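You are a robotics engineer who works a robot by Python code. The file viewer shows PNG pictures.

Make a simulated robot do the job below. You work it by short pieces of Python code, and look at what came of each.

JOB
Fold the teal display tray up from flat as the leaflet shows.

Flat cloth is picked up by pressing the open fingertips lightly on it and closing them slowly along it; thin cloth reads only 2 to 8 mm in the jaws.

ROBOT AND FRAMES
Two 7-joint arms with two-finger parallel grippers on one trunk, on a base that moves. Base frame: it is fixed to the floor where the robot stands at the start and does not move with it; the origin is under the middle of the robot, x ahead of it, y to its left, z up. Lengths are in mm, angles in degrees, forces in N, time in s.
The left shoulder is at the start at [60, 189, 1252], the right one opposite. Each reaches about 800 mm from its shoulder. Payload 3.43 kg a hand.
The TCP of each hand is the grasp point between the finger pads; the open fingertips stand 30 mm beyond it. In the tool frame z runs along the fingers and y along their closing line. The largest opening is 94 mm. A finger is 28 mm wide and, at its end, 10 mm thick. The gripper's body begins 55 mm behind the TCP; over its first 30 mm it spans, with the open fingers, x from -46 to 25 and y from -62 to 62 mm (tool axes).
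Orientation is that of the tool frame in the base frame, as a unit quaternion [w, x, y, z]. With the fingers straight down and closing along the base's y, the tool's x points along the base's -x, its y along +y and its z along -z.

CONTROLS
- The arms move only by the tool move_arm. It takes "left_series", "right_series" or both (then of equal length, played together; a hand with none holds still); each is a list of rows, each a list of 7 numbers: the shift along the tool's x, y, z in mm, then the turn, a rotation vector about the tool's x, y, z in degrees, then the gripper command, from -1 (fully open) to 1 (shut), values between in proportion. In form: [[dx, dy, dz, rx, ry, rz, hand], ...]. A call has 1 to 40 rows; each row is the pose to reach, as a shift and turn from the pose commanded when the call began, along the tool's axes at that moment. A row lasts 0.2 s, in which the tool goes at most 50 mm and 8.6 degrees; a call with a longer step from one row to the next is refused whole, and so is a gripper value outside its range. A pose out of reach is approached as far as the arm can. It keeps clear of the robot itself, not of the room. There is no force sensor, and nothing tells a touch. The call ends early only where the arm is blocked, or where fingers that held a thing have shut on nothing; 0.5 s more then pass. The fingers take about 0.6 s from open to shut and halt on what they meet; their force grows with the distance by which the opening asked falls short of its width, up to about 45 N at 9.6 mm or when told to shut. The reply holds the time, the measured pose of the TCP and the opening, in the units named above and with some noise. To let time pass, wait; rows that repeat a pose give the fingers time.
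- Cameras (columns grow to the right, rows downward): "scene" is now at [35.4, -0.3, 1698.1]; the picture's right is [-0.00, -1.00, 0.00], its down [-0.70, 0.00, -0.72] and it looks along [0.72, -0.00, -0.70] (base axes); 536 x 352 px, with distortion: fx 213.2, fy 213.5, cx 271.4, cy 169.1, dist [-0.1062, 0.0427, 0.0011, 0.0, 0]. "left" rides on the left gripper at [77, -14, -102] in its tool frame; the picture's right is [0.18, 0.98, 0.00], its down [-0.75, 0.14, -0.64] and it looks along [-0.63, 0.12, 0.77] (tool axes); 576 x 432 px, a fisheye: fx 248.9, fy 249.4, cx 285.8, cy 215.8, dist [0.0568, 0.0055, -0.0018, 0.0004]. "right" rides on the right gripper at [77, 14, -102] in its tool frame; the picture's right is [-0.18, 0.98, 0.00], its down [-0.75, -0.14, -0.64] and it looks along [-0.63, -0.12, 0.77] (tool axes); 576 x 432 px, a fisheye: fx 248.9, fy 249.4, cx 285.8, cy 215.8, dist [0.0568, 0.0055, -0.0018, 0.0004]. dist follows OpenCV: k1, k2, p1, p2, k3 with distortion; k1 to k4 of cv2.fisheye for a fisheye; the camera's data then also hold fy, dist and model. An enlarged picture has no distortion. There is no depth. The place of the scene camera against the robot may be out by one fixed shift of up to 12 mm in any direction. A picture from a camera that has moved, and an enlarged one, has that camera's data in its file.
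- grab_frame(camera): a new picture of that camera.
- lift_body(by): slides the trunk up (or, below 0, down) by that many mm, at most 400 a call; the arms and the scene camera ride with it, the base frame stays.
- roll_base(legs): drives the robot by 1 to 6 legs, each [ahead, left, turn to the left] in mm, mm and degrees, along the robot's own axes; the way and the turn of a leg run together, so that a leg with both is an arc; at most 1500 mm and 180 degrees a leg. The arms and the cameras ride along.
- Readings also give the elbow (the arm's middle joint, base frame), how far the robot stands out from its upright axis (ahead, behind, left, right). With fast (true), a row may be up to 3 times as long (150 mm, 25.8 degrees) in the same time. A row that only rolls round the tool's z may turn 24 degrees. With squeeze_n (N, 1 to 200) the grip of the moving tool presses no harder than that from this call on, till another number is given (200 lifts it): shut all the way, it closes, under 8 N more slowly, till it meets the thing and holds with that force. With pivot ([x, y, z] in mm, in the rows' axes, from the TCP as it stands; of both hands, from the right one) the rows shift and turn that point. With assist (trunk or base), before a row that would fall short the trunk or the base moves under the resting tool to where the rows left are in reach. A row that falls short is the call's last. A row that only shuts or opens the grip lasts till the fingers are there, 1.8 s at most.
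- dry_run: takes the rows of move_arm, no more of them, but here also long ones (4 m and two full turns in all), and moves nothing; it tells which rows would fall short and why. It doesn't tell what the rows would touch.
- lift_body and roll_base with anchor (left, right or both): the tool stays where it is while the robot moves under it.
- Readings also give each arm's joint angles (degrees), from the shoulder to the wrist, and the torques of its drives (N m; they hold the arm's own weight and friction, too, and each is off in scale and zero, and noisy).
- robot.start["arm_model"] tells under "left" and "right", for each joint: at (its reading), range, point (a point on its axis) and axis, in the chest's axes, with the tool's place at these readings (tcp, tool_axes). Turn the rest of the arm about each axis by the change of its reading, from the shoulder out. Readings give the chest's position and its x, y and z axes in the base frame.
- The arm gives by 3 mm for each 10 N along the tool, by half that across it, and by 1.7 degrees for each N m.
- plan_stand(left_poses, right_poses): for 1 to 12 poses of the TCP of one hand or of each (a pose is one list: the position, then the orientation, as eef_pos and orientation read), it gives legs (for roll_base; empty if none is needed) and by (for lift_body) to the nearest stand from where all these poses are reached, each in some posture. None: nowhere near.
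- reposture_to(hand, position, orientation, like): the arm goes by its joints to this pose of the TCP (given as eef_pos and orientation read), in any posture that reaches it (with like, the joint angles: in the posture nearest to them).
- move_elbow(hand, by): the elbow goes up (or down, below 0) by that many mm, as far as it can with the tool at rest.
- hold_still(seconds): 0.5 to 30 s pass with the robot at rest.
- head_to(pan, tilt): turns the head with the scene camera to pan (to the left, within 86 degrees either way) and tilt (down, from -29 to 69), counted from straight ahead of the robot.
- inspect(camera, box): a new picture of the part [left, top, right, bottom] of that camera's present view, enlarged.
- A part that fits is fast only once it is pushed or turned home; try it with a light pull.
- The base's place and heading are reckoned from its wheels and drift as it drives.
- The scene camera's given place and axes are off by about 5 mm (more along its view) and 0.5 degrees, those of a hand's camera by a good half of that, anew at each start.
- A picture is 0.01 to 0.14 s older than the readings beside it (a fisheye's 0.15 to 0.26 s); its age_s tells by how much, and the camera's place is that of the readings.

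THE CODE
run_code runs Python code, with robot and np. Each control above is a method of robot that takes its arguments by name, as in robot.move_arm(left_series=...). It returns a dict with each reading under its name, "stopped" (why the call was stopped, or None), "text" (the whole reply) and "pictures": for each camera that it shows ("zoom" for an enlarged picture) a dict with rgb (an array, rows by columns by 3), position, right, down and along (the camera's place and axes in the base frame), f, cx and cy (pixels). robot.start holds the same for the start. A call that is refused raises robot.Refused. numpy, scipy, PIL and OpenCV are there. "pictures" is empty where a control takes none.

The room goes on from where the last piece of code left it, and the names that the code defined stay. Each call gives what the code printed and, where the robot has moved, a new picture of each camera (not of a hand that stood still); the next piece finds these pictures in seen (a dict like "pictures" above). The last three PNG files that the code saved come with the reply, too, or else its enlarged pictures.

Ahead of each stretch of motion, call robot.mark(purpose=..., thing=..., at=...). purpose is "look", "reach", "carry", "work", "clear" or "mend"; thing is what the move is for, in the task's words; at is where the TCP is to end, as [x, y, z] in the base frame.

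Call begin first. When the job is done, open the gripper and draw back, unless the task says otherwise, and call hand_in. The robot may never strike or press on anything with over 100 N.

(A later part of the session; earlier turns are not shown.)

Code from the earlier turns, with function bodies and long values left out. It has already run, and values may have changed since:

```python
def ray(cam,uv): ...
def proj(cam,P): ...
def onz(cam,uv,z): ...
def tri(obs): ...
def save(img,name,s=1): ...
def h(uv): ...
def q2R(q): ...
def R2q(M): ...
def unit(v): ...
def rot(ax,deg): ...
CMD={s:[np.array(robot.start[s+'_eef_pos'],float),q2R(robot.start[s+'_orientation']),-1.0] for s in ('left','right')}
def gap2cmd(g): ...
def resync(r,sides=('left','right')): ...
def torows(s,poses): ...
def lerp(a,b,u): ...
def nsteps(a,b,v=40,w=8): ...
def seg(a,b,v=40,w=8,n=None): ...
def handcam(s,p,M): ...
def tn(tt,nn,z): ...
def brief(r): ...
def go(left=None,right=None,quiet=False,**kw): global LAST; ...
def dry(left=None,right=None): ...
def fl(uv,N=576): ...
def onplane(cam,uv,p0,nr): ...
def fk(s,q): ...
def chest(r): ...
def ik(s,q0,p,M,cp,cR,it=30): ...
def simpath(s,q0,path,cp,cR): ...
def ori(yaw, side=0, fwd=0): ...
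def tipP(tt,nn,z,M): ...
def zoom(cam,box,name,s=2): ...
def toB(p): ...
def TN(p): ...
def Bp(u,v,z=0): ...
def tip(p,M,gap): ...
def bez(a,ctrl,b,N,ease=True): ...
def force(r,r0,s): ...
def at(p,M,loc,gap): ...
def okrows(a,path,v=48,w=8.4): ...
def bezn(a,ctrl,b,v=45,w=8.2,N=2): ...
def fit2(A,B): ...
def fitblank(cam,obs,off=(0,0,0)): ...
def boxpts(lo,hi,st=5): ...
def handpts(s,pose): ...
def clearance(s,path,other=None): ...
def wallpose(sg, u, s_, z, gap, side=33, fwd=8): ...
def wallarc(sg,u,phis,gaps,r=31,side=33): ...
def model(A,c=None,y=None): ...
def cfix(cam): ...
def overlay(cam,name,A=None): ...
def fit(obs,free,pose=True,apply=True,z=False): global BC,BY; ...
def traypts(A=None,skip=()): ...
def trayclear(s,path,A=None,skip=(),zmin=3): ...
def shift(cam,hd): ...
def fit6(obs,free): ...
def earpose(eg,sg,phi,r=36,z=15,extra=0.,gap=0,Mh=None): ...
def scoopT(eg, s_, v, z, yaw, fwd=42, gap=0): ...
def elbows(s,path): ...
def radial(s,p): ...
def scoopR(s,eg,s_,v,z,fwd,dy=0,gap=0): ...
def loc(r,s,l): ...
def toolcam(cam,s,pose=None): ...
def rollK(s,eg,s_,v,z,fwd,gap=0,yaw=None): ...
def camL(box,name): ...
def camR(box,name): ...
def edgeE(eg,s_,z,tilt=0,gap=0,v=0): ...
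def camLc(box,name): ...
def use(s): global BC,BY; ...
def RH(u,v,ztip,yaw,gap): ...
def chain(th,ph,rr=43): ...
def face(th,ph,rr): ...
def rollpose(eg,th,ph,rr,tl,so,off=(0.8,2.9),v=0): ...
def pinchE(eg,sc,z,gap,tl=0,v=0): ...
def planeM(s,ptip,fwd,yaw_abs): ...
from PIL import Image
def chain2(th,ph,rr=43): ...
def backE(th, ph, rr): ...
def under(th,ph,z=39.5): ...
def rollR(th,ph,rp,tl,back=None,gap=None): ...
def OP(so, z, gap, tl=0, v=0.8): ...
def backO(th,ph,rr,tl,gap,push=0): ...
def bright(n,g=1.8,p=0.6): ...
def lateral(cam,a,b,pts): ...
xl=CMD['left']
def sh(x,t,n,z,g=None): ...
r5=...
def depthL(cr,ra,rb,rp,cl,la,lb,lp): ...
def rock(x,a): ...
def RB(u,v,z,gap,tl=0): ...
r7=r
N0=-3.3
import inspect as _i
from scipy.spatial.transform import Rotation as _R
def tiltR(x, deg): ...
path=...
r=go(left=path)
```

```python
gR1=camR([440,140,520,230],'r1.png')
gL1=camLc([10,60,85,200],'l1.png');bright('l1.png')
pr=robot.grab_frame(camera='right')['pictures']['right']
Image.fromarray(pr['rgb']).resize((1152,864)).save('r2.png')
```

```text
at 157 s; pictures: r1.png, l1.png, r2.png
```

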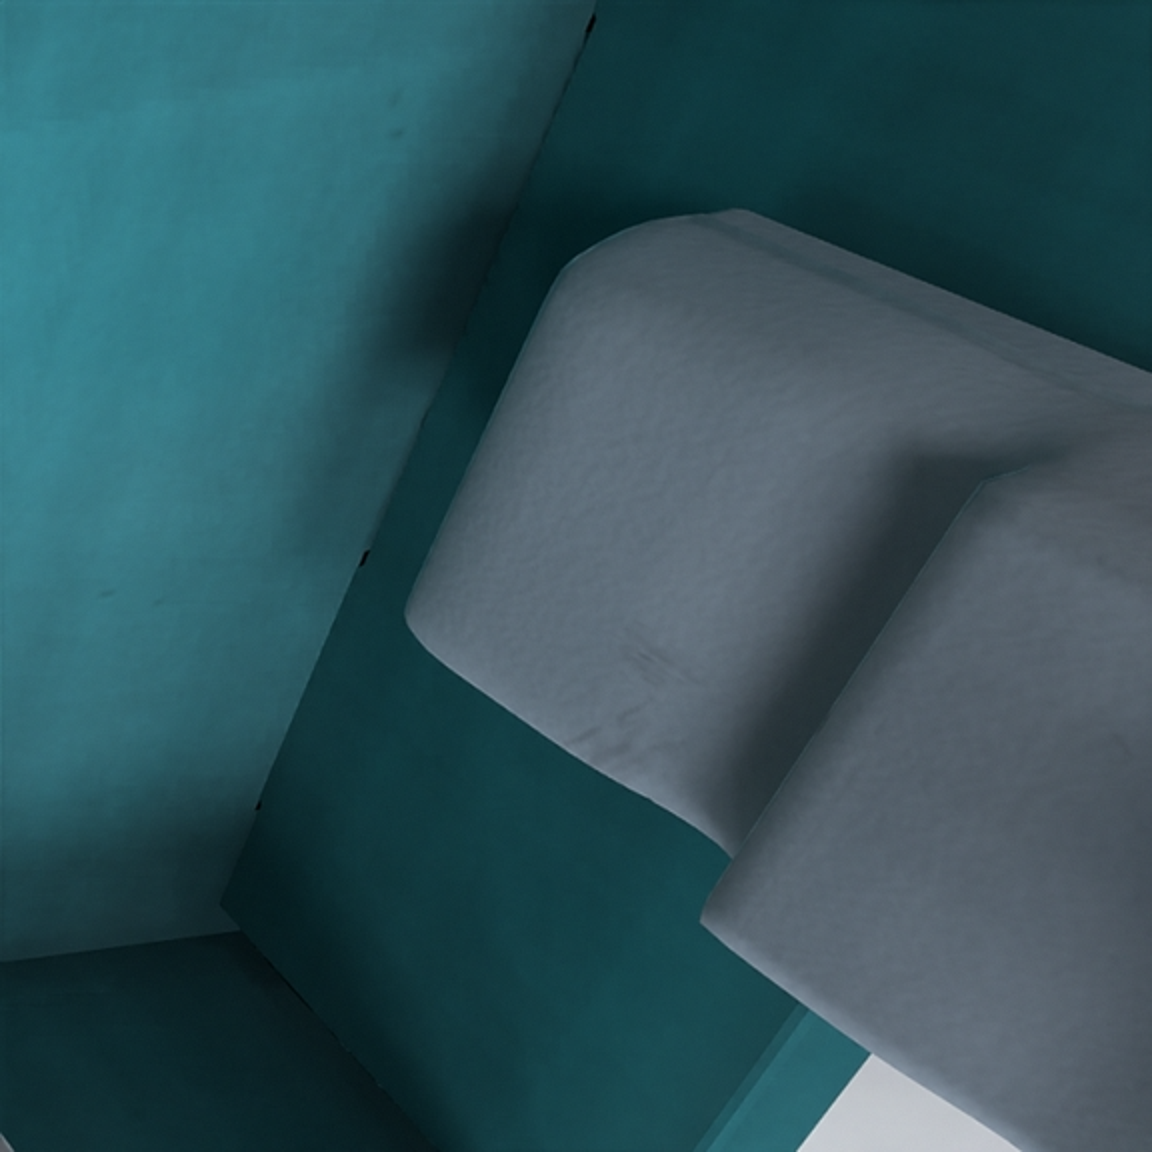

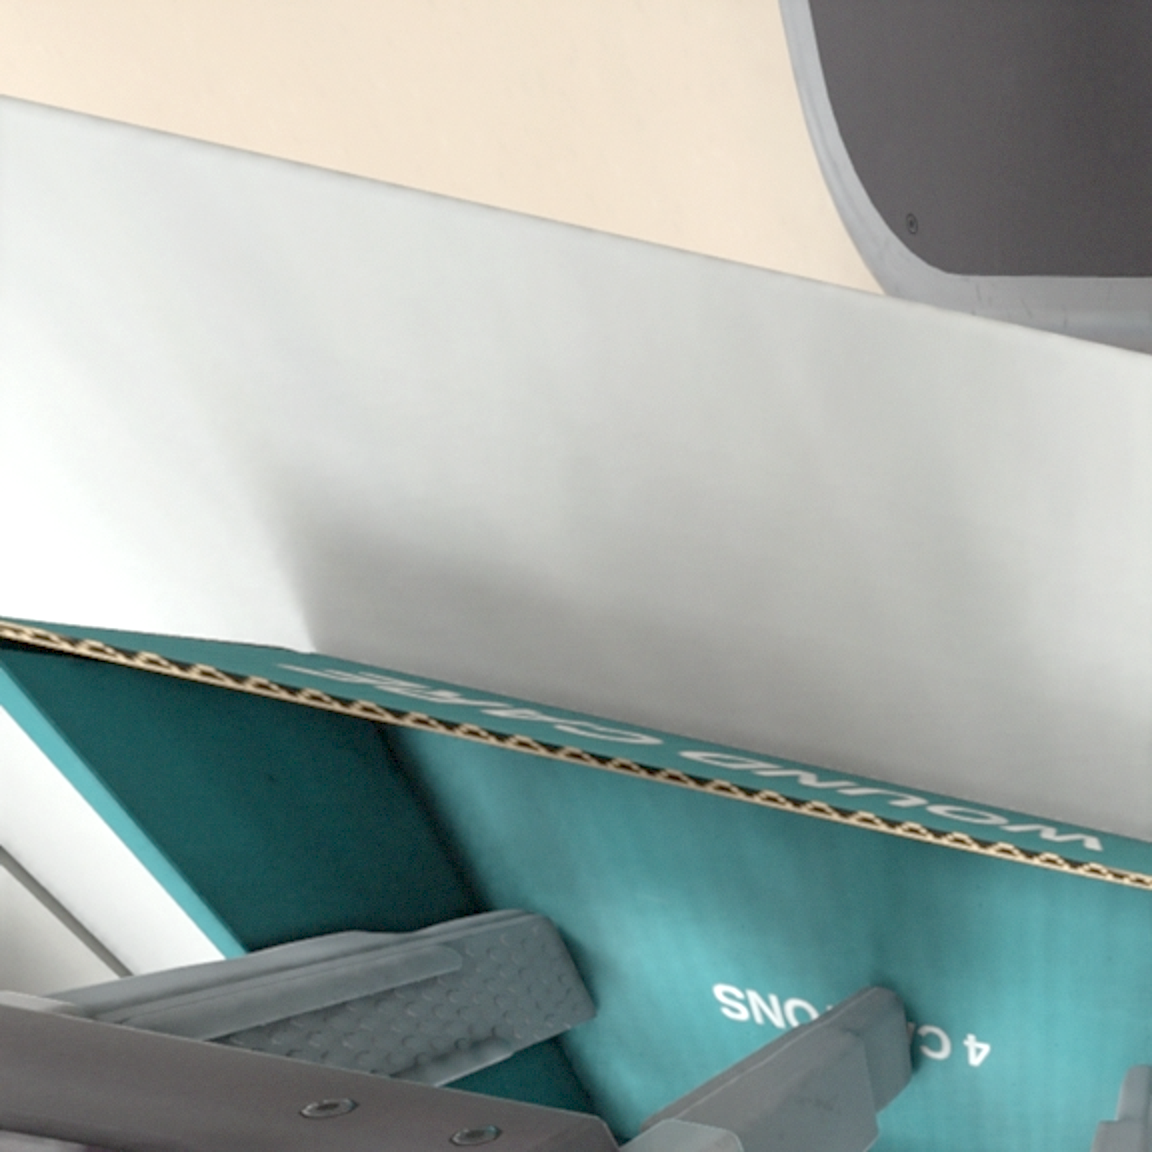

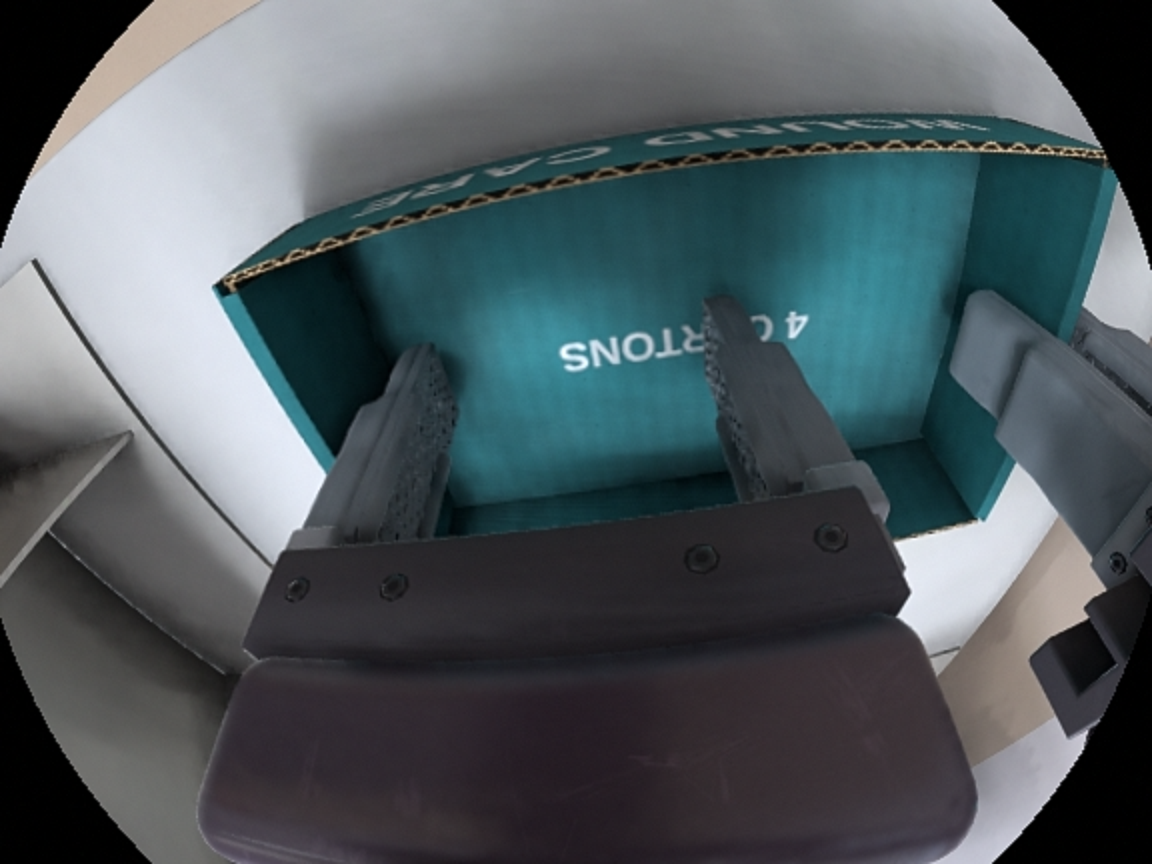

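```python
xr=[CMD['right'][0].copy(),CMD['right'][1].copy(),CMD['right'][2]]
PL=[tiltR(sh(xl,85+t,N0+n,z,g),a) for t,n,z,g,a in [(0,6,0,16,4),(0,5.5,8,16,3.5),(0,5.5,20,16,3),(0,5.5,36,24,2),(-3,6,58,45,1),(-12,7,84,70,0),(-28,8,108,94,0),(-50,9,128,94,0),(-74,10,140,94,0),(-90,10,145,94,0)]]
PR=[sh(xr,t,n,z,g) for t,n,z,g in [(0,0,0,80),(0,0,5,80),(0,0,16,80),(0,0,36,80),(0,0,62,80),(-6,-2,92,86),(-22,-5,122,94),(-46,-9,146,94),(-72,-12,162,94),(-90,-14,168,94)]]
print(okrows('left',PL) if 'okrows' in globals() else '', okrows('right',PR))
print(clearance('left',PL,PR));print(clearance('right',PR,PL))
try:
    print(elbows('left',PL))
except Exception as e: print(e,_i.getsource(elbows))
print(dry(left=PL,right=PR))
```

```text
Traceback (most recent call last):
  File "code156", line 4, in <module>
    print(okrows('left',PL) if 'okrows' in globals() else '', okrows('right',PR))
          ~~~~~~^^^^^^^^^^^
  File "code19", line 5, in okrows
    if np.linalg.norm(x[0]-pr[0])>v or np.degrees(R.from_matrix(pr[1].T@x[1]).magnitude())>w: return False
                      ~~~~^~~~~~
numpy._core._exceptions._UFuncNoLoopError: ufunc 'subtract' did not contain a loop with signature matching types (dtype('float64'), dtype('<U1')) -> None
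at 157 s; pictures: none, as the robot has not moved
```

```python
print(clearance('left',PL,PR));print(clearance('right',PR,PL))
print(dry(left=PL,right=PR))
```

```text
left min clear hand/leaf/table/wall [ 19.7 304.1  19.3  68.7] [6 6 0 8] q_end [-5.2 34.9 14.6 97.4 -0.  33.1 -3.9] ikerr 0.2
[[ 39.5 307.2  19.3  75.5]
 [ 38.2 308.7  27.5  77. ]
 [ 37.4 311.8  39.8  78. ]
 [ 36.1 315.8  56.1  79.9]
 [ 35.1 311.5  78.4  81.4]
 [ 31.7 307.2 105.1  82.5]
 [ 19.7 304.1 129.1  70.7]
 [ 24.8 307.  149.1  69.7]
 [ 28.8 307.1 161.1  68.7]
 [ 30.8 306.9 166.1  68.7]]
right min clear hand/leaf/table/wall [ 19.7 143.8   0.  214.4] [6 0 0 6] q_end [-26.6  40.7   7.9  96.6  -2.   35.6  38.1] ikerr 0.2
[[ 39.5 143.8   0.  216.4]
 [ 38.2 144.3   0.  216.4]
 [ 37.4 145.8  10.2 216.4]
 [ 36.1 149.3  30.2 216.4]
 [ 35.1 155.   56.2 216.4]
 [ 31.7 159.7  86.2 215.4]
 [ 19.7 164.1 116.1 214.4]
 [ 24.8 160.6 140.1 218.4]
 [ 28.8 154.9 156.1 221.4]
 [ 30.8 152.2 162.1 223.4]]
every row is in reach
at 157 s; pictures: scene
```

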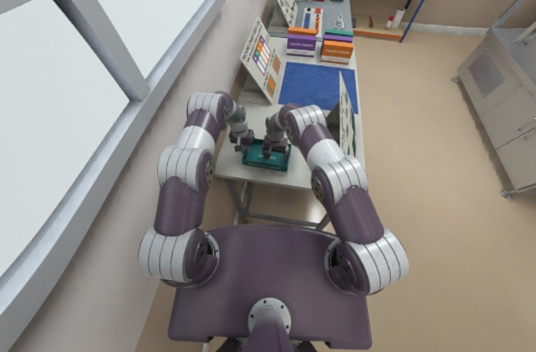

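```python
PR=[sh(xr,t,n,z,g) for t,n,z,g in [(0,0,1,80),(0,0,6,80),(0,0,16,80),(0,0,36,80),(0,0,62,80),(-6,-8,92,86),(-22,-19,122,94),(-46,-29,146,94),(-72,-36,162,94),(-90,-40,168,94)]]
assert okrows(CMD['left'],PL) and okrows(CMD['right'],PR)
cl=clearance('left',PL,PR);cr=clearance('right',PR,PL)
elbows('left',PL)
assert cl[:,0].min()>25 and cr[:,1].min()>80 and cl[:,3].min()>60
robot.mark(purpose='clear',thing='teal display tray',at=[float(v) for v in PL[-1][0]])
r=go(left=PL,right=PR)
```

```text
left min clear hand/leaf/table/wall [ 33.6 304.1  19.3  68.7] [6 6 0 8] q_end [-5.2 34.9 14.6 97.4 -0.  33.1 -3.9] ikerr 0.2
right min clear hand/leaf/table/wall [ 33.6 126.4   0.  216.4] [6 9 0 0] q_end [-23.6  38.5   9.1  99.9  -2.2  33.4  35.3] ikerr 0.1
  q [-4.0, 70.0, 9.0, 64.0, 7.0, 37.0, -10.0] elbow [404.0, 491.0, 1311.0]
  q [-5.0, 69.0, 9.0, 65.0, 6.0, 37.0, -9.0] elbow [403.0, 489.0, 1318.0]
  q [-5.0, 67.0, 9.0, 67.0, 5.0, 38.0, -8.0] elbow [401.0, 488.0, 1328.0]
  q [-5.0, 65.0, 9.0, 68.0, 3.0, 39.0, -6.0] elbow [398.0, 486.0, 1341.0]
  q [-6.0, 61.0, 9.0, 71.0, 2.0, 39.0, -5.0] elbow [393.0, 484.0, 1361.0]
  q [-6.0, 56.0, 9.0, 75.0, -0.0, 40.0, -3.0] elbow [383.0, 482.0, 1386.0]
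  q [-6.0, 50.0, 10.0, 81.0, -0.0, 39.0, -3.0] elbow [369.0, 482.0, 1413.0]
  q [-6.0, 43.0, 12.0, 87.0, -0.0, 37.0, -4.0] elbow [353.0, 483.0, 1438.0]
  q [-5.0, 38.0, 13.0, 94.0, -0.0, 35.0, -4.0] elbow [337.0, 483.0, 1458.0]
  q [-5.0, 35.0, 15.0, 97.0, -0.0, 33.0, -4.0] elbow [327.0, 483.0, 1468.0]
t=159.2 stopped=None
 left: [ 680.6  171.9 1058.4] err=[-0.8 -1.6  2.8] rerr=[ 0.3  0.  -0.2] gap=93.6 q=[-5.6, 33.4, 15.4, 97.8, -0.4, 33.4, -3.2] tq=[-0.69, -13.18, -9.02, -3.55, 0.01, 0.04, 0.04]
 right: [ 582.8   18.  1054.3] err=[-2.  -0.6  1.3] rerr=[ 0.2 -0.4  0.1] gap=93.8 q=[-23.7, 36.3, 10.8, 100.6, -2.0, 32.7, 35.1] tq=[0.55, -14.55, -8.53, -3.93, 0.02, 0.09, -0.11]
at 159 s; pictures: scene, right, left
```

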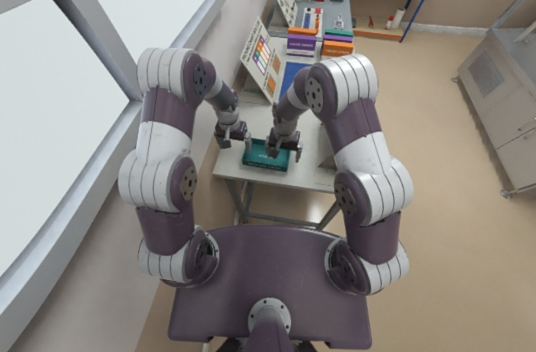

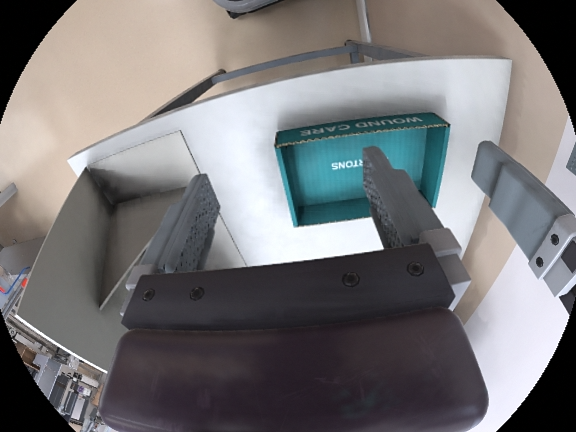

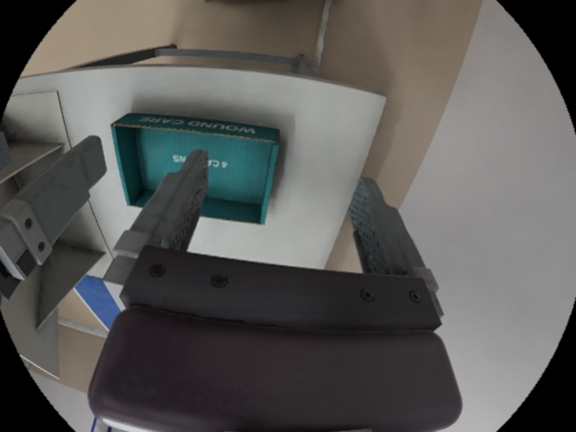

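```python
LAST=robot.hold_still(seconds=4)
zoom('right',[265,90,465,240],'r1.png')
zoom('left',[100,100,290,235],'l1.png');bright('l1.png',1.4,0.7)
zoom('scene',[230,120,305,190],'s1.png')
```

```text
at 163 s; pictures: scene, r1.png, l1.png, s1.png
```

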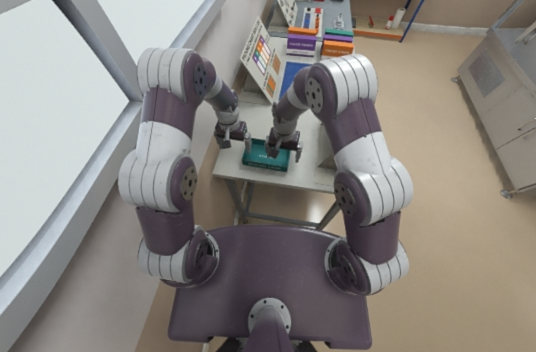

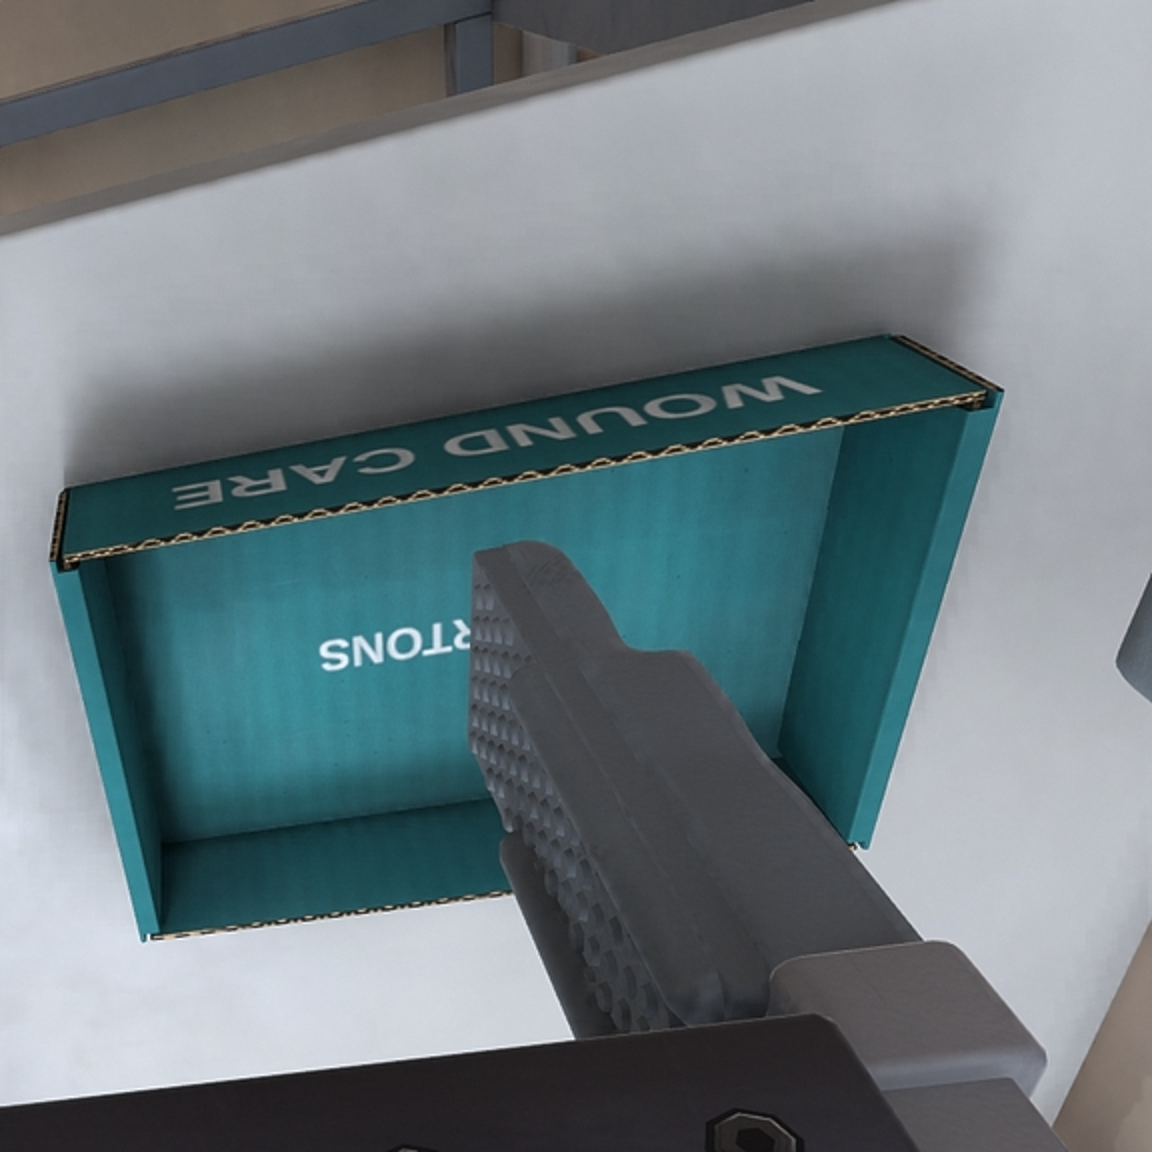

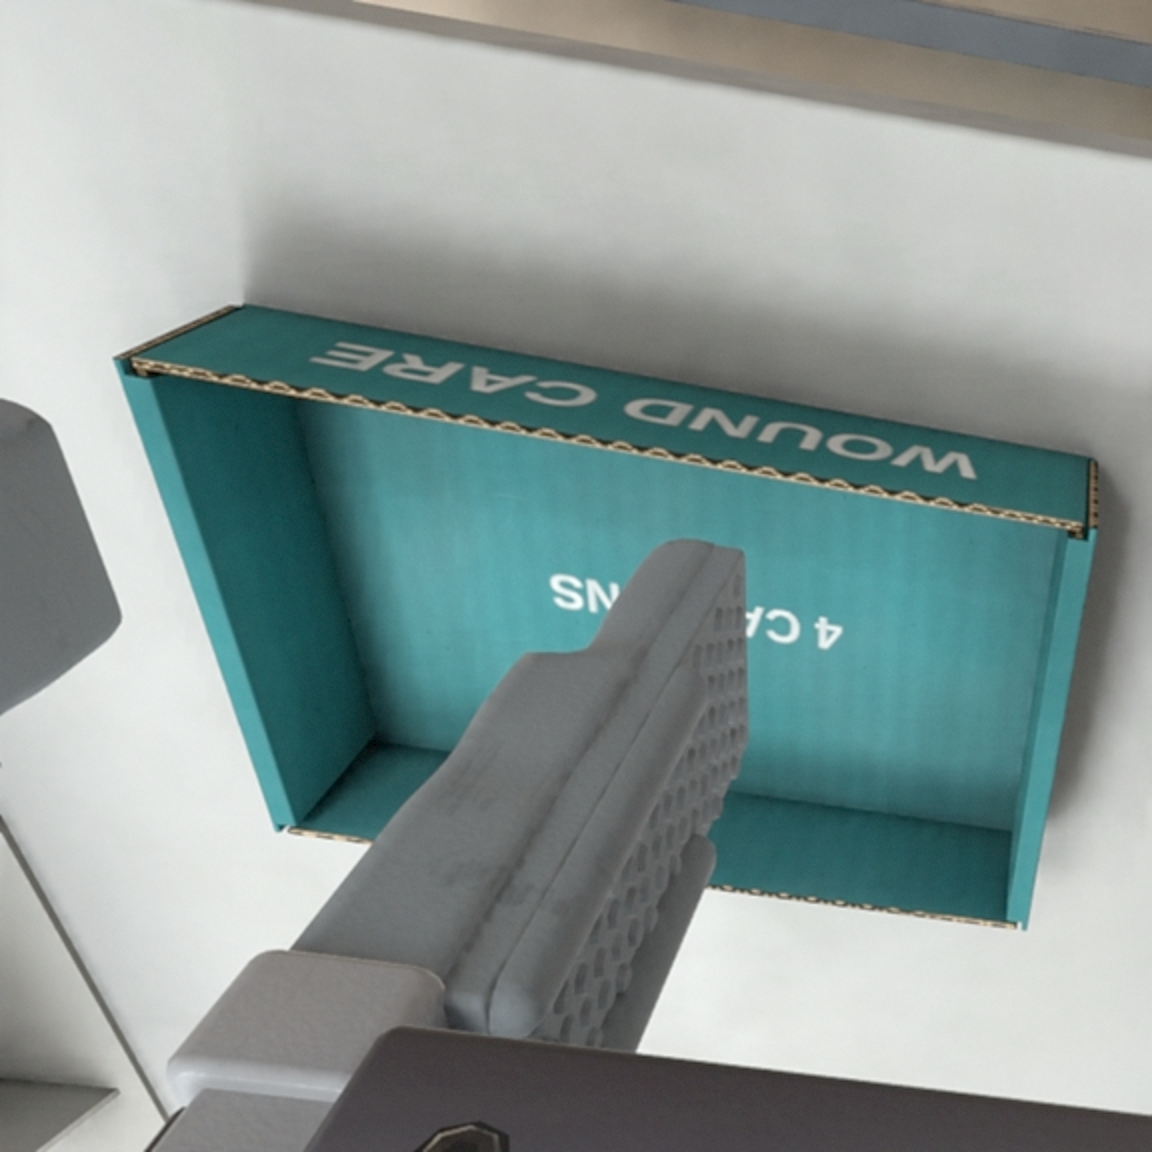

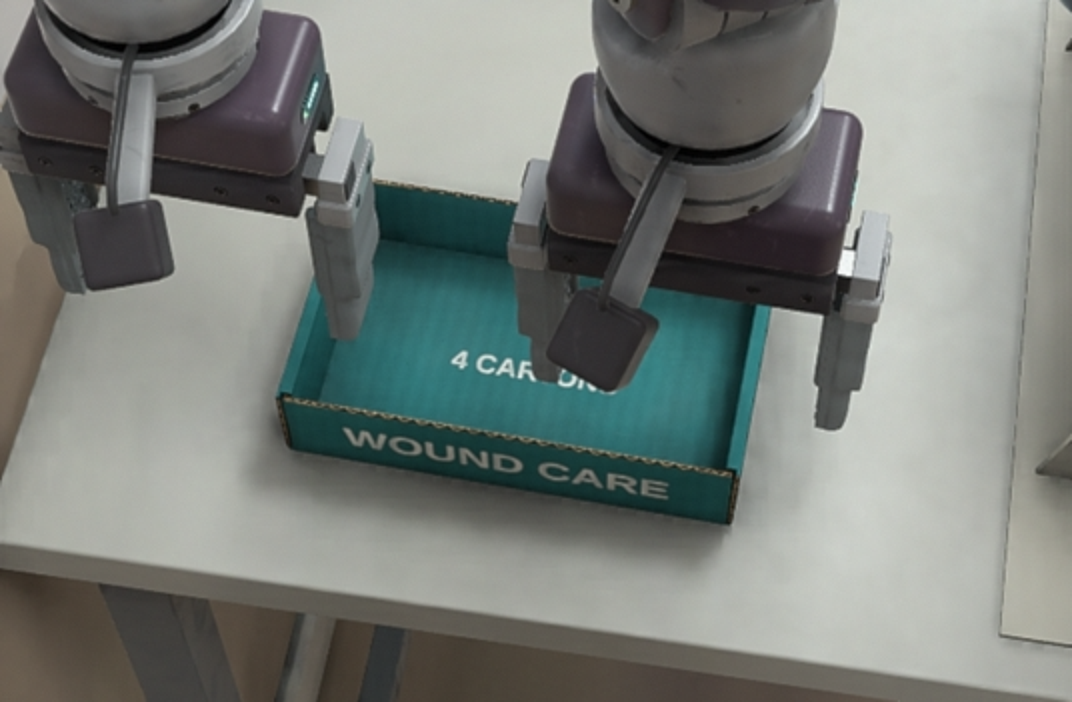

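Request:
hand_in()

```text
Handed in.
```

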